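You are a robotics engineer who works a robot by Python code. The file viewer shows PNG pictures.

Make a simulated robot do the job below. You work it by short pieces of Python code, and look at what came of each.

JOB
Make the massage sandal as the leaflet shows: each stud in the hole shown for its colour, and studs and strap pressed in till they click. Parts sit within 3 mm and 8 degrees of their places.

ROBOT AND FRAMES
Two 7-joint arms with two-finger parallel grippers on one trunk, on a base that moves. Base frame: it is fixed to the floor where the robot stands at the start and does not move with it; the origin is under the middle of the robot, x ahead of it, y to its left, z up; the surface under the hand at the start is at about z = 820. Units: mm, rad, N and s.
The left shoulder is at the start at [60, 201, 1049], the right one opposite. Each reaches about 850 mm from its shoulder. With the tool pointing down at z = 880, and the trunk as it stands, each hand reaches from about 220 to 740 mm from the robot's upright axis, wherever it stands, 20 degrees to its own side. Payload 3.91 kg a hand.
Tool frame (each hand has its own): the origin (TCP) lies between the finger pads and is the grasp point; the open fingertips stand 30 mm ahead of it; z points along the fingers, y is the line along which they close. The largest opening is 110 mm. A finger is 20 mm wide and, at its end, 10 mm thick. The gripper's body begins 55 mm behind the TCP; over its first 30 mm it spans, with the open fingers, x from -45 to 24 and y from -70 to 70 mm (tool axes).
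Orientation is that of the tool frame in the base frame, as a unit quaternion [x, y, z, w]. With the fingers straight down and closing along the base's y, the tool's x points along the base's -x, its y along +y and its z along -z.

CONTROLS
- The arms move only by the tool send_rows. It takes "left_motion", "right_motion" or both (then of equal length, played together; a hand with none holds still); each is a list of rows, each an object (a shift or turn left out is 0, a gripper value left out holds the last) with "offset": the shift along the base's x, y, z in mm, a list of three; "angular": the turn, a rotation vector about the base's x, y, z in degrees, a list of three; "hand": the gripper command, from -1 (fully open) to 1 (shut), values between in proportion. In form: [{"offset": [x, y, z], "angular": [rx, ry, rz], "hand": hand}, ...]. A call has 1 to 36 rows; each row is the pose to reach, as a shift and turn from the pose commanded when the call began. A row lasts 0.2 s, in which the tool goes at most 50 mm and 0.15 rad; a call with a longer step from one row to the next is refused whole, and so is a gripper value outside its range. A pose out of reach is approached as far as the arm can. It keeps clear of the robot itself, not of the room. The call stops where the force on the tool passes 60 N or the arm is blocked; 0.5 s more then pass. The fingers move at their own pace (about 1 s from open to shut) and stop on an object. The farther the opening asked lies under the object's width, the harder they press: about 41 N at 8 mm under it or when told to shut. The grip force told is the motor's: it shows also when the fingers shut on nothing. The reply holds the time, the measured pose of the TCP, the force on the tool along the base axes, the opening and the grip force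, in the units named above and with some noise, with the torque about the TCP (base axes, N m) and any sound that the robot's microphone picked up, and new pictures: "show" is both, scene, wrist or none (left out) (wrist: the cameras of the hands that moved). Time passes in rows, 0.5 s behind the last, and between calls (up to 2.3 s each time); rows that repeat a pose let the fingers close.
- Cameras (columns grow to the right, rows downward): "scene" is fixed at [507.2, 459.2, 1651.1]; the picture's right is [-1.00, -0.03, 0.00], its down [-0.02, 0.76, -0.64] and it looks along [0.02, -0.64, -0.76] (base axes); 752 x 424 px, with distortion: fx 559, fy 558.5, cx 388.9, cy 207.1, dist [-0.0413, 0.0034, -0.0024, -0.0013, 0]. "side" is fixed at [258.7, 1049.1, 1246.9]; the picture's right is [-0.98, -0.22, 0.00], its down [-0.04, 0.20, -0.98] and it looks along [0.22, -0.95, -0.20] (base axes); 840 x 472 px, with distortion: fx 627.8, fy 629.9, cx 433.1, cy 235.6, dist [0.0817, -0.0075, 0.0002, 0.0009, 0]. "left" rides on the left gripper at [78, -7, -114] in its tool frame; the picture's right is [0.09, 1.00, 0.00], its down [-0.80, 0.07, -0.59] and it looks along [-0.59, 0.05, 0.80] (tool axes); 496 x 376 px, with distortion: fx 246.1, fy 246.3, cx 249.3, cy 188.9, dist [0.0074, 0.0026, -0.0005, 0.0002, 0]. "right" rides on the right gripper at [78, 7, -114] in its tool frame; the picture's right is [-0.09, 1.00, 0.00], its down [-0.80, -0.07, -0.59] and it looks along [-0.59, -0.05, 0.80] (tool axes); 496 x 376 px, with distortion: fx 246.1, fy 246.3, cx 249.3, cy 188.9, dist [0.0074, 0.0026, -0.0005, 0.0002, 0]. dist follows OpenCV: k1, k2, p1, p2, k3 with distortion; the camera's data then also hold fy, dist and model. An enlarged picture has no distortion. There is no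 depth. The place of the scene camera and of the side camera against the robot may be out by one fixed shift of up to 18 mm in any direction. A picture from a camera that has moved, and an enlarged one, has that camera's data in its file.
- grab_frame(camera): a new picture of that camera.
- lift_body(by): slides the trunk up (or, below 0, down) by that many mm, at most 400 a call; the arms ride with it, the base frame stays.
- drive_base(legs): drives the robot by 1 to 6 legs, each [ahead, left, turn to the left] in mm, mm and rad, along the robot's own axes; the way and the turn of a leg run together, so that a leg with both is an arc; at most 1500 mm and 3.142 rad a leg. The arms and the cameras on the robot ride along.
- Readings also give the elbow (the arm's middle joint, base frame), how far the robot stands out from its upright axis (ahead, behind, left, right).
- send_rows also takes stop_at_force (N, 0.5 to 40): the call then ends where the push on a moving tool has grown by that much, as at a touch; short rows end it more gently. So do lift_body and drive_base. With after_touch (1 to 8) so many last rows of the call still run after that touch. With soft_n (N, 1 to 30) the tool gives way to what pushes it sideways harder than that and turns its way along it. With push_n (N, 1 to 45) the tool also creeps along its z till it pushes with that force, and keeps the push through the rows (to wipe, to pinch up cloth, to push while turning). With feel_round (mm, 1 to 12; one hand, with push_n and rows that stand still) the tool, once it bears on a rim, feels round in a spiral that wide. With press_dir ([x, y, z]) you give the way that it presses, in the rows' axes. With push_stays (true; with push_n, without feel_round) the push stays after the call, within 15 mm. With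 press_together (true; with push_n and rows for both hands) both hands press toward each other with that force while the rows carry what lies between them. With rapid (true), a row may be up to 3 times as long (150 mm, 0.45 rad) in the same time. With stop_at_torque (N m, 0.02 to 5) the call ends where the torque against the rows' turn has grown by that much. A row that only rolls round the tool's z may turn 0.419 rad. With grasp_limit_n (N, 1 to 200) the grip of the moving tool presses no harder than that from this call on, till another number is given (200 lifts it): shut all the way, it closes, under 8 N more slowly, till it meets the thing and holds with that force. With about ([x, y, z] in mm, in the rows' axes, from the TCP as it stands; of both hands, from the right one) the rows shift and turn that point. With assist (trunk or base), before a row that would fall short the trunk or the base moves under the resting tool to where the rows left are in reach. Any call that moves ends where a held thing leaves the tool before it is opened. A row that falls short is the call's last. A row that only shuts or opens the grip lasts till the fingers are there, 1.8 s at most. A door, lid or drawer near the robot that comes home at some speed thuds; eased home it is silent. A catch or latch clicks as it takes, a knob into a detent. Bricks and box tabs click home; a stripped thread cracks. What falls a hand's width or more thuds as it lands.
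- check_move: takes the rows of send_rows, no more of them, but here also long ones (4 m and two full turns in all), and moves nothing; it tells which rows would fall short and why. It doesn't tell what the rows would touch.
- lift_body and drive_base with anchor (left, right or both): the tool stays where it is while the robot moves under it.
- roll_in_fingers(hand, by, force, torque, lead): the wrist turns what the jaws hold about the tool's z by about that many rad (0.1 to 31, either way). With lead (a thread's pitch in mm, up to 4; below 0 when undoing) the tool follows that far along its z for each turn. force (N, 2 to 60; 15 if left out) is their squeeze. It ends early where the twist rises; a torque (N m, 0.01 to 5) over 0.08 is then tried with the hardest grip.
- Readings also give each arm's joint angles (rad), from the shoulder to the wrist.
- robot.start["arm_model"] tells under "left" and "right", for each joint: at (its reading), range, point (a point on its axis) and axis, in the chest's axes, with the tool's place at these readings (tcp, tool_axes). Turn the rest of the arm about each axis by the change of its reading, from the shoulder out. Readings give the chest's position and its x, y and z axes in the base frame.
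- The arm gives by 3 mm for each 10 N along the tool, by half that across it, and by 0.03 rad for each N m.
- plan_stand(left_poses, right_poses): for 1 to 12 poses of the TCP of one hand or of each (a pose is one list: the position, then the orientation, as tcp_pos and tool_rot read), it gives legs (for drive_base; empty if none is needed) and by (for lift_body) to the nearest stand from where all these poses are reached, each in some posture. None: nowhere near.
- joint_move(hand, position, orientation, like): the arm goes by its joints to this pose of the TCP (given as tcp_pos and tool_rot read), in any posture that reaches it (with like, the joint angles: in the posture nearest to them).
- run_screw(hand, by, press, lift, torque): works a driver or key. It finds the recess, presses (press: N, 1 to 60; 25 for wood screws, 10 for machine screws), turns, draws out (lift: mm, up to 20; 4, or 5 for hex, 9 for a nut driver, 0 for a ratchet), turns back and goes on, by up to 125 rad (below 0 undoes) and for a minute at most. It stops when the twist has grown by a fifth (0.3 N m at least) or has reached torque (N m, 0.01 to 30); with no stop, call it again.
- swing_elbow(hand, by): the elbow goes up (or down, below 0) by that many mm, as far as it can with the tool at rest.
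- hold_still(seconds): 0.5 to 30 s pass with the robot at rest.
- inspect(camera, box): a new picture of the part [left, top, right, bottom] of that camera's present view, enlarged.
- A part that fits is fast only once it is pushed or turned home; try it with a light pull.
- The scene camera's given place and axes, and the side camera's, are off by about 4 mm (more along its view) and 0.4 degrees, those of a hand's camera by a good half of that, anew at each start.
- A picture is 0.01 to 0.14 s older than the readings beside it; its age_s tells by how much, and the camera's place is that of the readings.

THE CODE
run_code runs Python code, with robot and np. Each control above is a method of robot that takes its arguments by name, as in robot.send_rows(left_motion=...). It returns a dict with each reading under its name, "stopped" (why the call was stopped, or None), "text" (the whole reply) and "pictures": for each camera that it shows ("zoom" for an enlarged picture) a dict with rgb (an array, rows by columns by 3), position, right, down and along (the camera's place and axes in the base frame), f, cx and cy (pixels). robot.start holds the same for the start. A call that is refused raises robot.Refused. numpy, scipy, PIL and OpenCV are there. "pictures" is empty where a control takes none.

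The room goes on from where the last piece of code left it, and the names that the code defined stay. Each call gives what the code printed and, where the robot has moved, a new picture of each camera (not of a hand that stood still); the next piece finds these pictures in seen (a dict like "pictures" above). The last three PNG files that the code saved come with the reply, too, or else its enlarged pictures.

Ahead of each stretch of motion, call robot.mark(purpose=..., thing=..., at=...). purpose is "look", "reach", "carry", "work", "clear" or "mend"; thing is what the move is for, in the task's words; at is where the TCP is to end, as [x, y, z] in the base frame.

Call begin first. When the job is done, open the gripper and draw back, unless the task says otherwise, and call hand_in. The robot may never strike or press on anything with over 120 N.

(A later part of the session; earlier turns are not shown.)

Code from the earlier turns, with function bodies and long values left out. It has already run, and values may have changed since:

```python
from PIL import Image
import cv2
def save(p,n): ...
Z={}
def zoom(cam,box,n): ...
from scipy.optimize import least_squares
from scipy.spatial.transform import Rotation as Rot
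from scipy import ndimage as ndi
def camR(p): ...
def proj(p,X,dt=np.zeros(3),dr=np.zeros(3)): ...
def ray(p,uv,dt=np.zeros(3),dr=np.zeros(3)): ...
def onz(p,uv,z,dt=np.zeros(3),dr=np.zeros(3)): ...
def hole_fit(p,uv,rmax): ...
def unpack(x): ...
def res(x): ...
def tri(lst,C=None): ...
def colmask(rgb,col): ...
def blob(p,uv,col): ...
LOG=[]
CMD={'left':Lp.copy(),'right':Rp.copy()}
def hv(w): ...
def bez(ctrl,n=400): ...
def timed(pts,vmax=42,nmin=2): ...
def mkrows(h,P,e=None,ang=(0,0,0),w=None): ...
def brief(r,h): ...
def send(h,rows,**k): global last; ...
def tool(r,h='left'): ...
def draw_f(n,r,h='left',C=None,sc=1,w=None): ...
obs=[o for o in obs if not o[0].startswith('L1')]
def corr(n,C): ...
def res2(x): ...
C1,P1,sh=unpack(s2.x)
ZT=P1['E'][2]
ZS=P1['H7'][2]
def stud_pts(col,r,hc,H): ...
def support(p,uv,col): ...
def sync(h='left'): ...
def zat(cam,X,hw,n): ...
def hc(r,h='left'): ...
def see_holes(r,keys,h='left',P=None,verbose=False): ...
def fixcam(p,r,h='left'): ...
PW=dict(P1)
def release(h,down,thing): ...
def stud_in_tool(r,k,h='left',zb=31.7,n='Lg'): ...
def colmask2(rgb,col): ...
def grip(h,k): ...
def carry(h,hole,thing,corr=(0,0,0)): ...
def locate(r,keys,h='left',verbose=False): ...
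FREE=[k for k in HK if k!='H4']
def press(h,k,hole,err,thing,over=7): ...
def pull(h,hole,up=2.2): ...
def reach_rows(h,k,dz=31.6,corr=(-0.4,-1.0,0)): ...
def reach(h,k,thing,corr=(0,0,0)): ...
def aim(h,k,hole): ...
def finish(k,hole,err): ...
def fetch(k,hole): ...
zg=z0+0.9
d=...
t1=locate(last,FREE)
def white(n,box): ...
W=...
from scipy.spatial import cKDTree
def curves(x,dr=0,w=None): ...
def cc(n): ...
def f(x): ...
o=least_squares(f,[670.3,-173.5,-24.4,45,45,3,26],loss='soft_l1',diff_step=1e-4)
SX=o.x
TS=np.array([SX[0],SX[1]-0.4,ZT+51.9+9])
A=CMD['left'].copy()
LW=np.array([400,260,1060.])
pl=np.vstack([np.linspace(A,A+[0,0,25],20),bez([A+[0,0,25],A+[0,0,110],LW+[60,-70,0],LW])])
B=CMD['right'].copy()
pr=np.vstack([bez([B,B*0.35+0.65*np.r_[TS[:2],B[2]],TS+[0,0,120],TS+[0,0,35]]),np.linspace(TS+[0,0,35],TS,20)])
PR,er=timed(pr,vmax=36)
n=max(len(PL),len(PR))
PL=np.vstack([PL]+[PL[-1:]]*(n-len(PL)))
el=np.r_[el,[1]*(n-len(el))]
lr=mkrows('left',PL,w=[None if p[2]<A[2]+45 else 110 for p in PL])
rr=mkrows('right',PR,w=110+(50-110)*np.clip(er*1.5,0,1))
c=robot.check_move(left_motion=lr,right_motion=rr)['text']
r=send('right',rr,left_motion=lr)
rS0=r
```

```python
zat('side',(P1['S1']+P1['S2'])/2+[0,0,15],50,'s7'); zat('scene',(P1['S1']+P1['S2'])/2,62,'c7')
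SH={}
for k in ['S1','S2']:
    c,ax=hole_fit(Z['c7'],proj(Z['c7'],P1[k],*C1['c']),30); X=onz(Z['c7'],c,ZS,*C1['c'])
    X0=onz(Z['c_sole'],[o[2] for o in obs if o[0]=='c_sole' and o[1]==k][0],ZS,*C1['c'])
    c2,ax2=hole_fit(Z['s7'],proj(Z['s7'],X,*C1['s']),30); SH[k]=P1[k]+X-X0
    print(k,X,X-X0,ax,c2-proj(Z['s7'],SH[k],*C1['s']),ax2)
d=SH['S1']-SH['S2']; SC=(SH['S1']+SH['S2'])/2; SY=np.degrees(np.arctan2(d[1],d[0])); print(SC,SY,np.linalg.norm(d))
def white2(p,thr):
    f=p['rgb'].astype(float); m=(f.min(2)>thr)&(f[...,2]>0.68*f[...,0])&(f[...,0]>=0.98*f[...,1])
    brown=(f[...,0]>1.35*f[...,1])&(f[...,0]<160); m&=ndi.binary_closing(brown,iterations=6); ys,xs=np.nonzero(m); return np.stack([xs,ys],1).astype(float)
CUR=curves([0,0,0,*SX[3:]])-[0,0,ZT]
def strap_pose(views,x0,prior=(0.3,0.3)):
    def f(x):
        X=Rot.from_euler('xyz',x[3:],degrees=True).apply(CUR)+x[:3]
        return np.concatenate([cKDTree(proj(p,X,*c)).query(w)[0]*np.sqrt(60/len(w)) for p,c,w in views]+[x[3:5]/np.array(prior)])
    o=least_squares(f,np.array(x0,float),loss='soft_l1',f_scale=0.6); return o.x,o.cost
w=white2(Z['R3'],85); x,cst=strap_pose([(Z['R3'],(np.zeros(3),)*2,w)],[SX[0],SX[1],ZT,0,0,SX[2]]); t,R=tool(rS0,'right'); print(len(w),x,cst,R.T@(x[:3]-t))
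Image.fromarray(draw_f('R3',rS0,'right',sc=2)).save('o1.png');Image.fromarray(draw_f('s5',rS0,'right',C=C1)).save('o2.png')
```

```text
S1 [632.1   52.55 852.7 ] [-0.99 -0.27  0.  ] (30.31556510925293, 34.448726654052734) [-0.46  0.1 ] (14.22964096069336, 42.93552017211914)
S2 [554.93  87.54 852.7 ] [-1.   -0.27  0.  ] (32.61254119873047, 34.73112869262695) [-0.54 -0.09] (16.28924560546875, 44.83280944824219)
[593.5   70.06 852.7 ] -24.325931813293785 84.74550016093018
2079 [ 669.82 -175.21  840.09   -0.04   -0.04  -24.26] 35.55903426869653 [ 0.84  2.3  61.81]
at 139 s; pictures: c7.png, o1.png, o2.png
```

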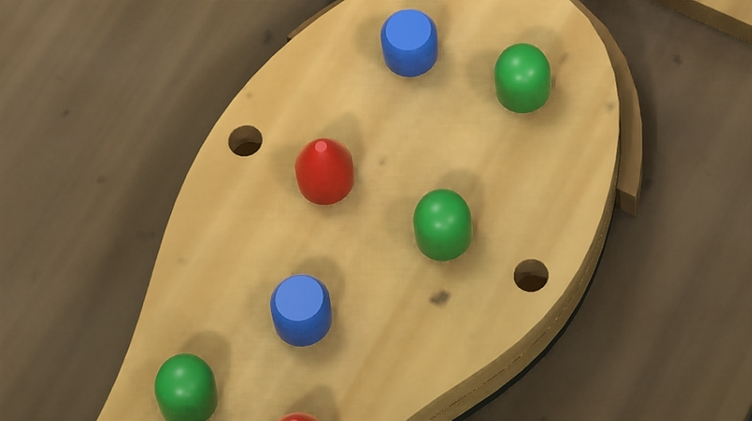

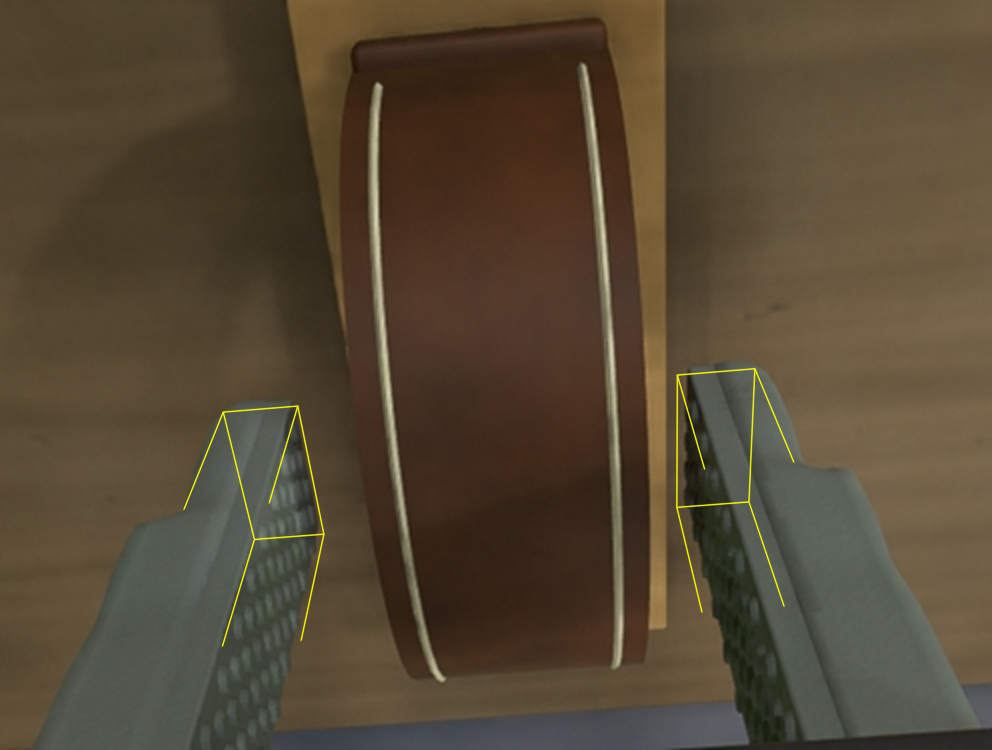

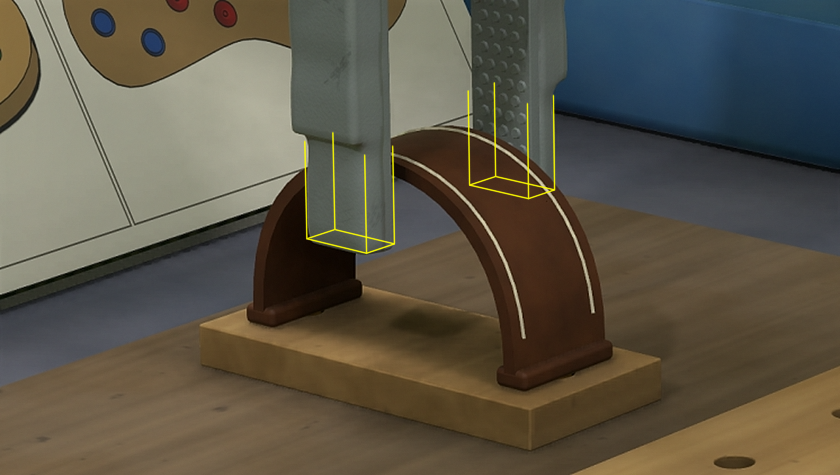

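```python
h='right'; t,R=tool(rS0,h); d=R@[0.3,2.2,0]; d[2]=-1.0
r=send(h,mkrows(h,[CMD[h]+d]*3,w=0)); rS1=r
Z['R4']=fixcam(zoom('right',[150,60,350,215],'R4'),r,'right')
assert 28<r['right_width']<34 and r['right_grip_force']>30
A=CMD[h].copy(); SEAT=A+SC-[SX[0],SX[1],ZT]; T=SEAT+[0,0,16]; a=A+[0,0,24]; b=T+[0,0,20]; zt=T[2]+55
robot.mark(purpose='carry',thing='strap',at=list(SC+[0,0,61]))
pts=np.vstack([np.linspace(A,a,20),bez([a,[a[0],a[1],zt-12],[a[0],a[1],zt],[b[0],b[1],zt],[b[0],b[1],zt-8],b]),np.linspace(b,T,20)])
P,e=timed(pts,vmax=32); rows=mkrows(h,P)
c=robot.check_move(right_motion=rows)['text']; assert c.startswith('every row'),c
r=send(h,rows); rS2=r
Z['R5']=fixcam(zoom('right',[150,50,350,205],'R5'),r,'right'); zat('side',SC+[0,0,30],55,'s8'); zat('scene',SC+[0,0,25],62,'c8')
```

```text
t 139.9 pos [668.8, -172.4, 900.4] rot [-0.09  0.14  0.06] F [-0.4, -0.2, -0.2] T [0.03, -0.03, 0.04] w 32.9 g 40.8 stop None ["right joints allow a turn about the tool's z of: [2.618, -3.665]"]
t 144.1 pos [593.0, 72.0, 930.2] rot [-0.22  0.05  0.06] F [0.5, -0.1, 0.2] T [0.01, 0.01, 0.0] w 32.9 g 41.0 stop None ["right joints allow a turn about the tool's z of: [2.094, -4.189]"]
at 144 s; pictures: scene, right, side, R5.png, s8.png, c8.png
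```

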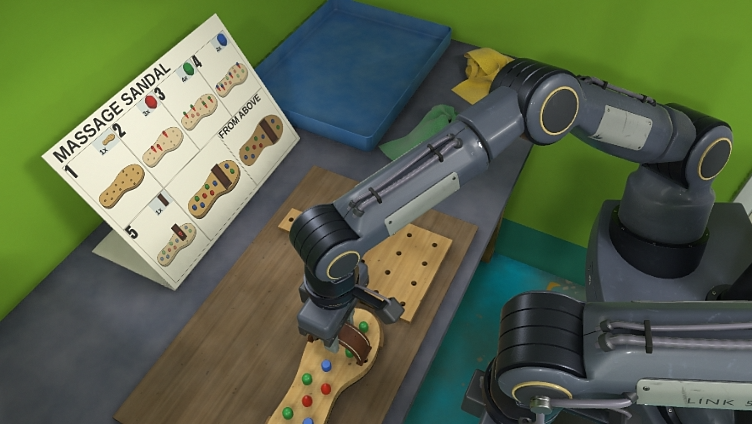

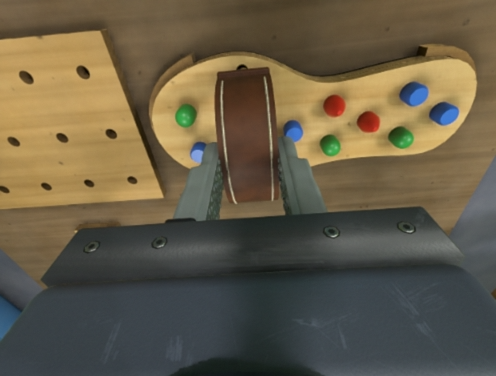

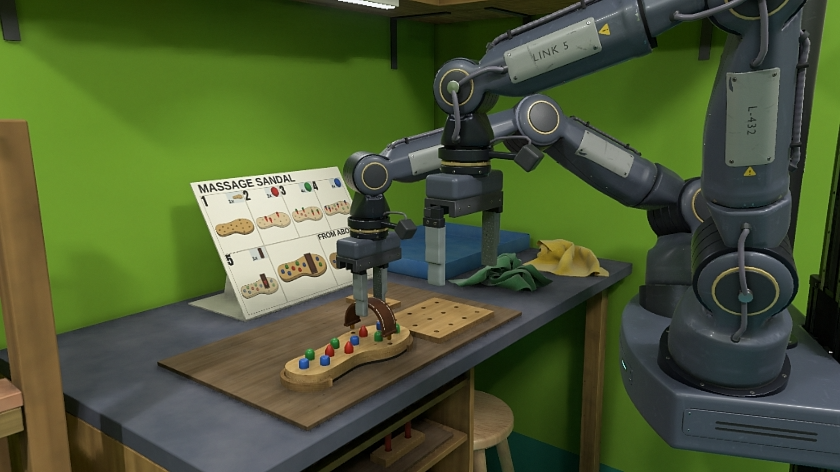

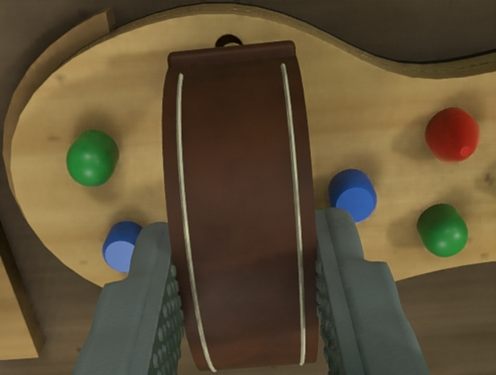

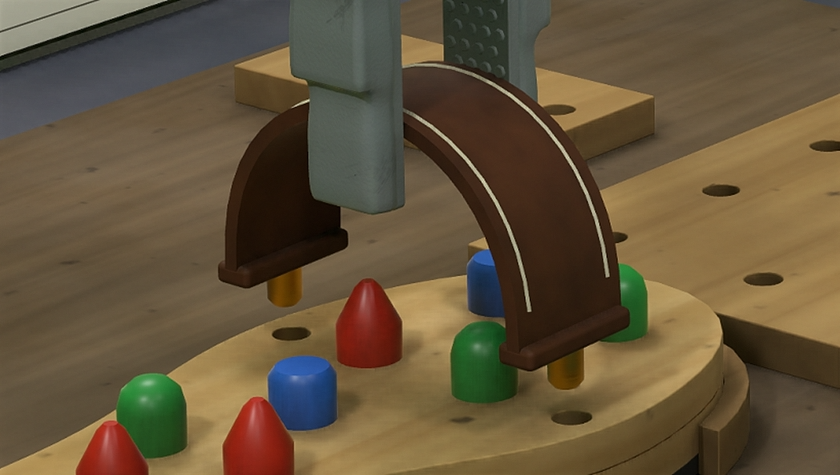

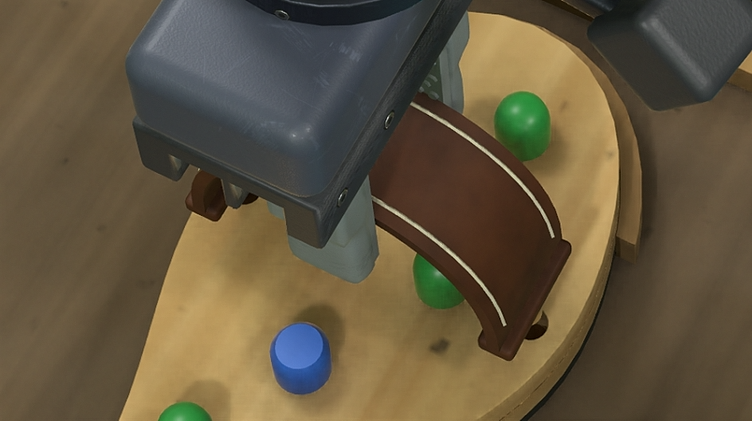

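```python
X0=np.r_[SC+[0,0,16],0,0,SY]
def near(p,c,w,x,dmax=14):
    X=Rot.from_euler('xyz',x[3:],degrees=True).apply(CUR)+x[:3]; return w[cKDTree(proj(p,X,*c)).query(w)[0]<dmax]
V=[(Z['s8'],C1['s'],near(Z['s8'],C1['s'],white2(Z['s8'],110),X0)),(Z['c8'],C1['c'],near(Z['c8'],C1['c'],white2(Z['c8'],110),X0))]
x,cst=strap_pose(V,X0); print([len(v[2]) for v in V],x,cst,x-X0)
for k,u in [('S1',284.5),('S2',565.5)]: print(k,proj(Z['s8'],SH[k],*C1['s']),proj(Z['s8'],SH[k]+[0,0,9],*C1['s']),u,proj(Z['s8'],SH[k]+[0,0,9]+(x-X0)[:3],*C1['s']))
xr,cst=strap_pose([(Z['R5'],(np.zeros(3),)*2,near(Z['R5'],(np.zeros(3),)*2,white2(Z['R5'],85),X0,20))],X0); print(xr-X0,cst)
th=np.linspace(0,6.283,60); ring=proj(Z['R5'],SH['S2']+4.35*np.stack([np.cos(th),np.sin(th),0*th],1)); print(ring.min(0),ring.max(0))
p=fixcam(zoom('right',[202,45,284,107],'R6'),rS2,'right'); im=p['rgb'].copy()
for u in proj(p,SH['S2']+4.35*np.stack([np.cos(th),np.sin(th),0*th],1)): cv2.circle(im,(int(round(u[0])),int(round(u[1]))),1,(0,255,255),-1)
Image.fromarray(im).save('o1.png')
```

```text
[1542, 1125] [594.6   71.33 869.48  -0.69  -0.1  -24.14] 50.52243892006291 [ 1.1   1.27  0.79 -0.69 -0.1   0.18]
S1 [291.52 333.33] [290.5  296.08] 284.5 [283.95 294.35]
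S2 [571.92 417.24] [571.36 378.37] 565.5 [564.8  376.65]
[-0.    1.49  1.21 -0.84  0.01 -0.15] 28.29351066926345
[214.75  35.75] [244.28  67.81]
at 144 s; pictures: R6.png, o1.png
```

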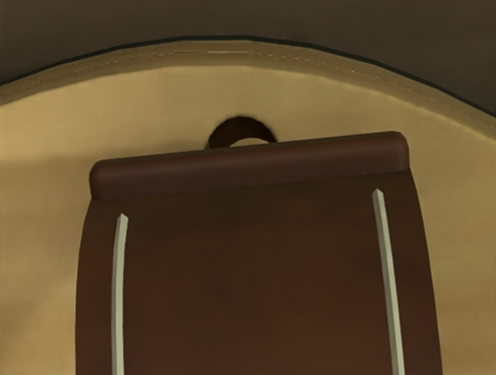

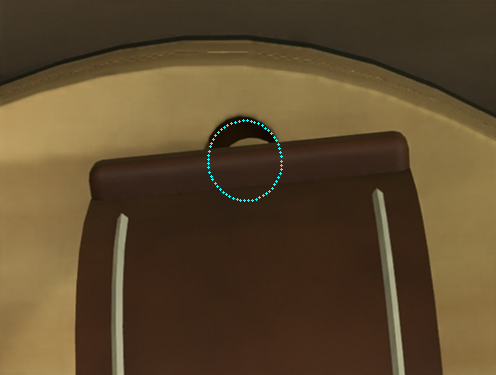

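```python
A=CMD[h]-[0.9,1.3,0]; zs=CMD[h][2]-16.8
robot.mark(purpose='work',thing='strap',at=list(SC+[0,0,61]))
r=send(h,mkrows(h,[[A[0],A[1],zs+d] for d in (14,11,8,4.5,1,-3,-7,-11)]),stop_at_force=34); rS3=r
Z['R7']=fixcam(zoom('right',[150,50,350,205],'R7'),r,'right'); zat('side',SC+[0,0,30],55,'s9'); zat('scene',SC+[0,0,25],62,'c9')
```

```text
t 146.0 pos [591.8, 70.1, 913.1] rot [ 0.4  -0.32  0.06] F [-3.5, 0.0, 20.6] T [0.09, 0.1, 0.0] w 32.9 g 40.9 stop None ["right joints allow a turn about the tool's z of: [2.094, -4.189]", 'heard: snap']
at 146 s; pictures: scene, right, side, R7.png, s9.png, c9.png
```

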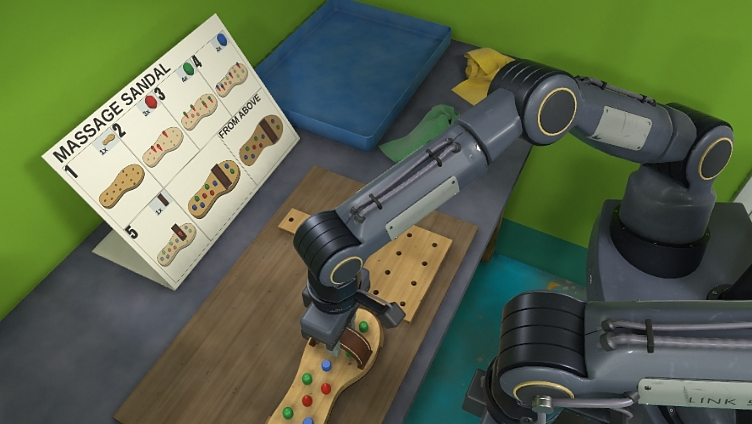

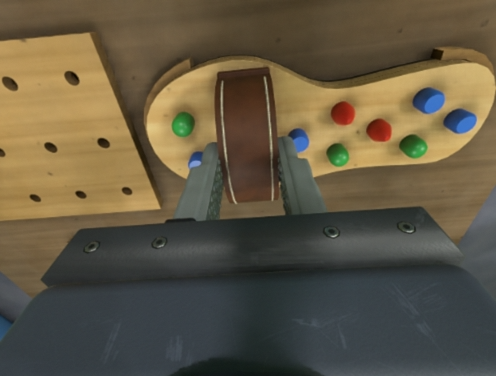

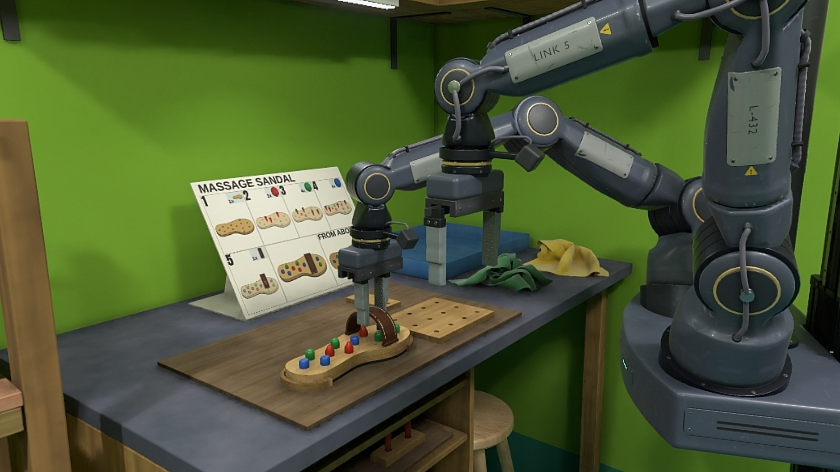

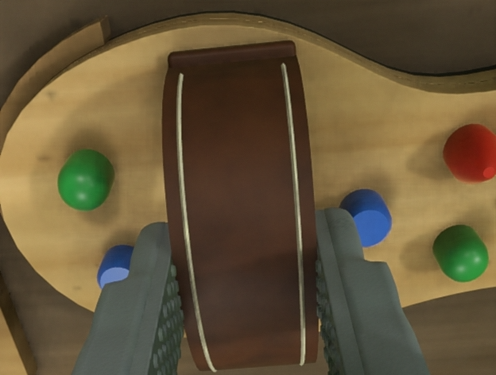

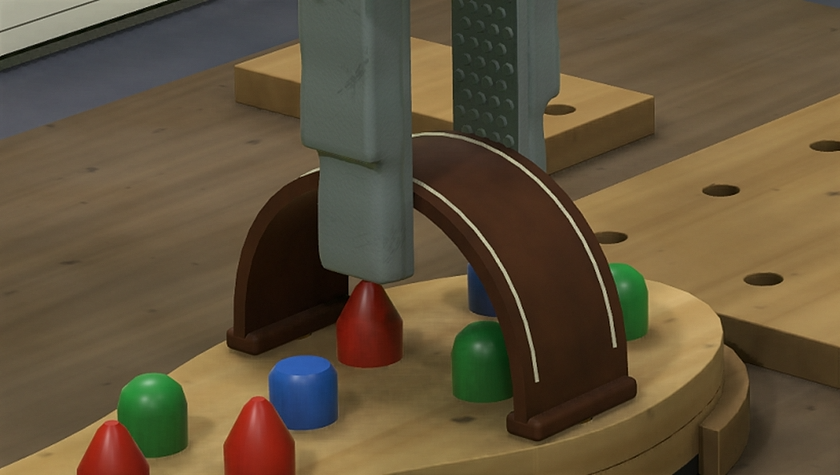

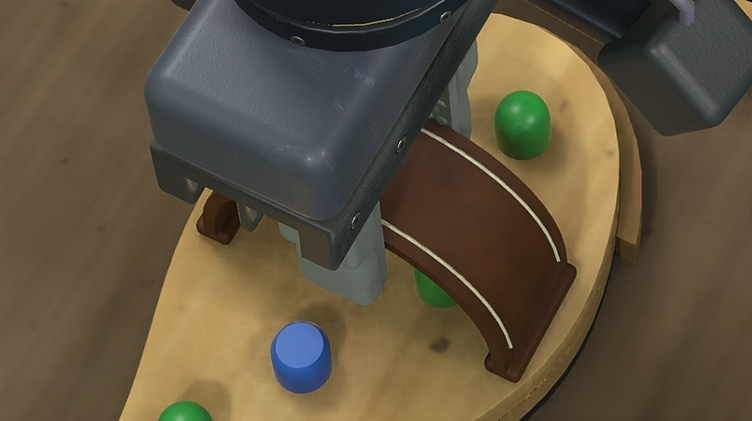

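```python
X1=np.r_[SC,0,0,SY]
def sp(a,b):
    V=[(Z[a],C1['s'],near(Z[a],C1['s'],white2(Z[a],110),X1)),(Z[b],C1['c'],near(Z[b],C1['c'],white2(Z[b],110),X1))]
    x,cst=strap_pose(V,X1,prior=(1,1)); print('strap off its place',x-X1,round(cst,1))
sp('s9','c9')
r=send(h,mkrows(h,[[A[0],A[1],zs+d] for d in (-5,-0.5,1.4)])); rS4=r
zat('side',SC+[0,0,30],55,'s10'); zat('scene',SC+[0,0,25],62,'c10'); sp('s10','c10')
for nm,uv,col in [('H5',(152,415),'G'),('H7',(303,395),'B'),('H9',(480,365),'G'),('H11',(630,300),'G')]:
    print(nm,[np.round([v.mean() for v in blob(Z[n],uv,col)[1:]],1) for n in ('s9','s10')])
```

```text
strap off its place [ 0.17 -0.25  0.11 -0.03 -0.33  0.13] 46.4
t 147.1 pos [591.8, 70.4, 913.4] rot [ 0.18 -0.27 -0.07] F [0.1, 0.3, -1.2] T [0.22, -0.16, -0.02] w 32.9 g 40.5 stop None ["right joints allow a turn about the tool's z of: [2.094, -4.189]"]
strap off its place [ 0.16 -0.16  0.43 -0.15 -0.53  0.07] 46.6
H5 [array([154. , 413.5]), array([153.7, 412.9])]
H7 [array([304.1, 391.4]), array([303.9, 390.5])]
H9 [array([480.7, 363.9]), array([480.5, 362.9])]
H11 [array([631.2, 298.8]), array([631.1, 297.5])]
at 147 s; pictures: scene, side, s10.png, c10.png
```

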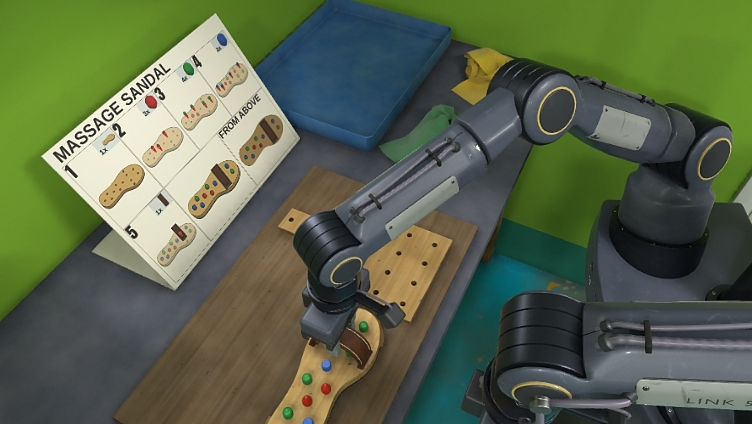

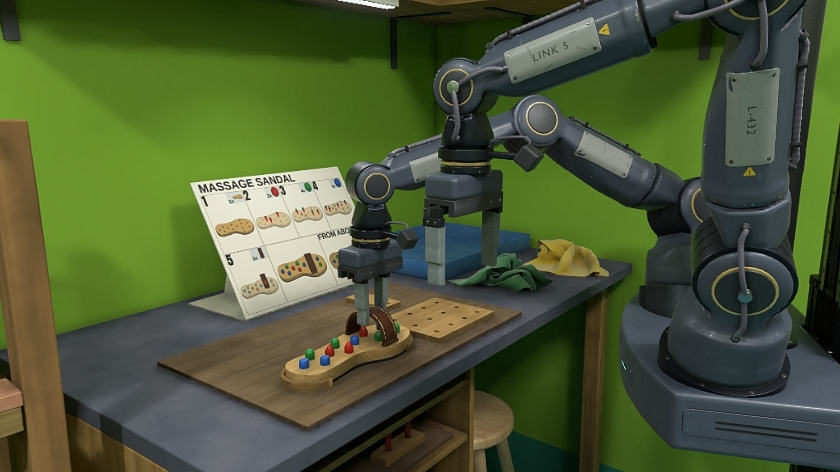

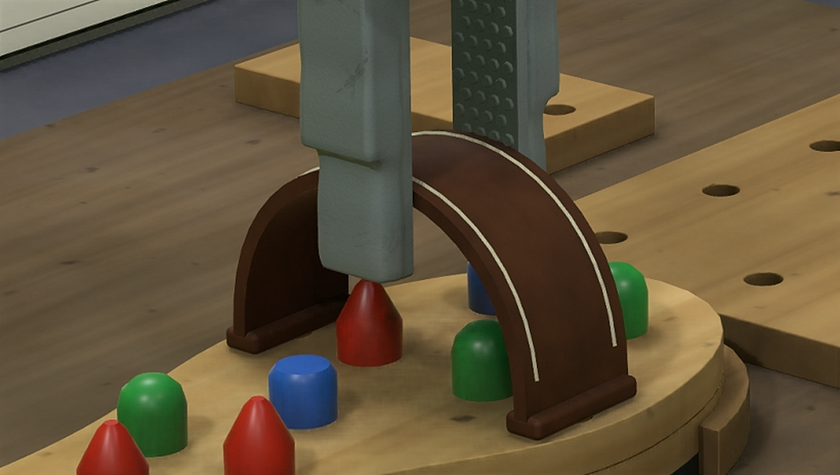

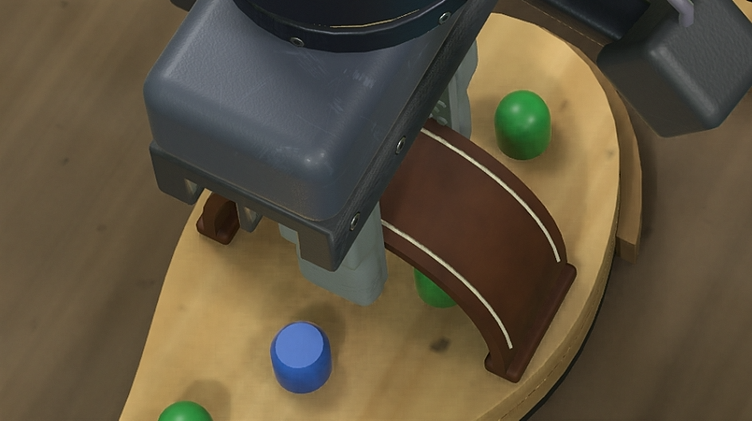

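```python
B=np.array([A[0],A[1],zs+0.3]); E=np.array([500,-140,1060.])
robot.mark(purpose='clear',thing='strap',at=list(E))
r=send(h,mkrows(h,[B,B],w=[None,56]))
pts=np.vstack([np.linspace(B,B+[0,0,30],20),bez([B+[0,0,30],B+[0,0,110],E+[35,80,0],E])]); P,e=timed(pts,vmax=42)
rows=mkrows(h,P,w=[None if p[2]<B[2]+30 else 110 for p in P])
c=robot.check_move(right_motion=rows)['text']; assert c.startswith('every row'),c
r=send(h,rows)
zat('side',SC+[0,0,30],55,'s11'); zat('scene',SC+[0,0,25],62,'c11'); sp('s11','c11')
print([(q['clock'],l) for q in LOG for l in q['text'].split('\n') if 'heard' in l])
zoom('side',[270,296,425,398],'f1'); zoom('scene',[262,298,392,424],'f2'); zoom('side',[255,195,385,290],'f3')
```

```text
t 148.0 pos [592.2, 70.3, 913.5] rot [ 0.11 -0.02 -0.05] F [0.4, -0.6, 0.1] T [-0.02, 0.02, -0.02] w 56.0 g 0.0 stop None ["right joints allow a turn about the tool's z of: [2.094, -4.189]"]
t 151.1 pos [499.6, -140.6, 1062.5] rot [ 0.02  0.11 -0.05] F [0.8, 0.1, -0.3] T [0.0, 0.02, 0.0] w 109.8 g 0.1 stop None ["right joints allow a turn about the tool's z of: [3.142, -4.189]"]
strap off its place [ 0.46 -0.28  0.14 -0.   -0.57  0.19] 56.5
[(12.8, 'heard: snap'), (23.5, 'heard: snap'), (35.4, 'heard: snap'), (45.1, 'heard: snap'), (55.7, 'heard: snap'), (65.5, 'heard: snap'), (75.1, 'heard: snap'), (85.5, 'heard: snap'), (97.1, 'heard: snap'), (108.1, 'heard: snap'), (118.8, 'heard: snap'), (119.7, 'heard: pop'), (122.4, 'heard: snap'), (123.3, 'heard: pop'), (125.6, 'heard: snap'), (129.1, 'heard: pop'), (131.6, 'heard: snap'), (146.0, 'heard: snap')]
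at 151 s; pictures: scene, right, side, f1.png, f2.png, f3.png
```

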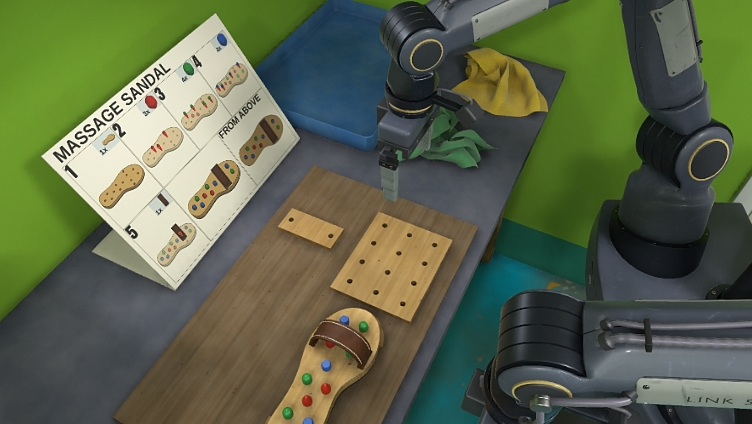

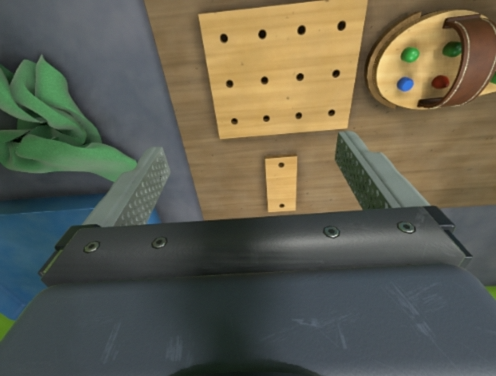

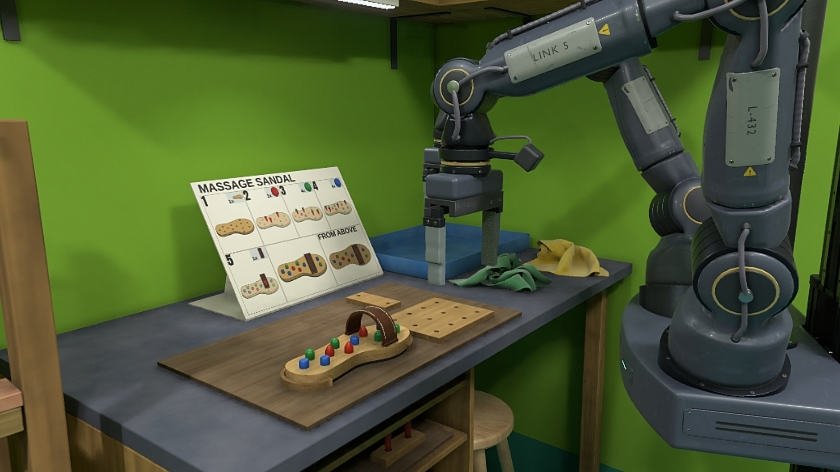

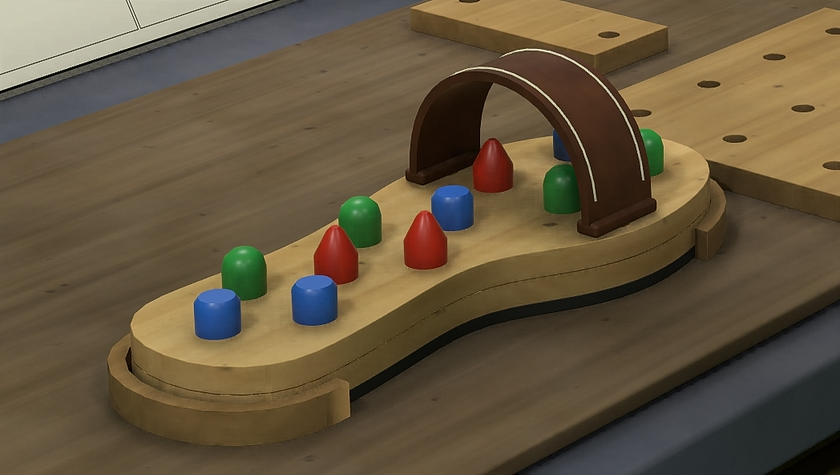

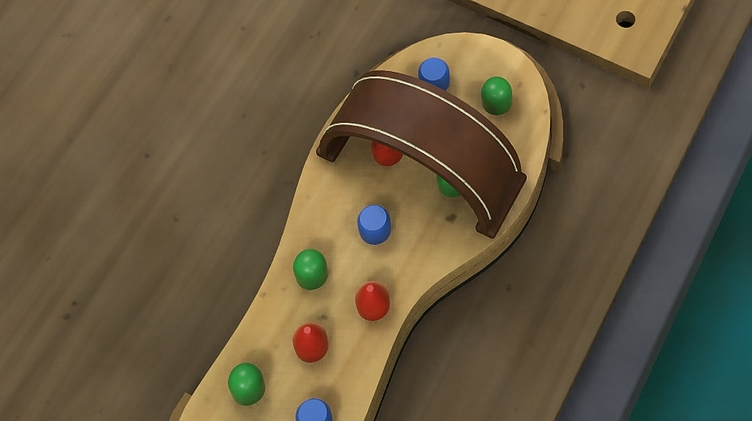

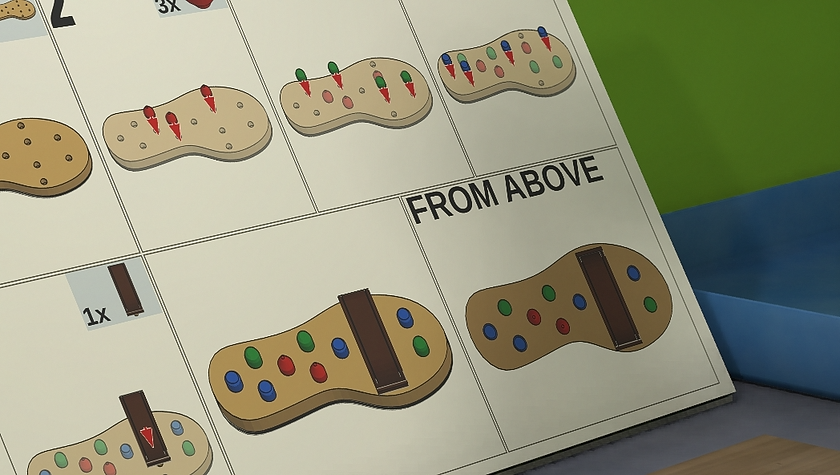

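Request:
hand_in()

```text
Handed in.
```

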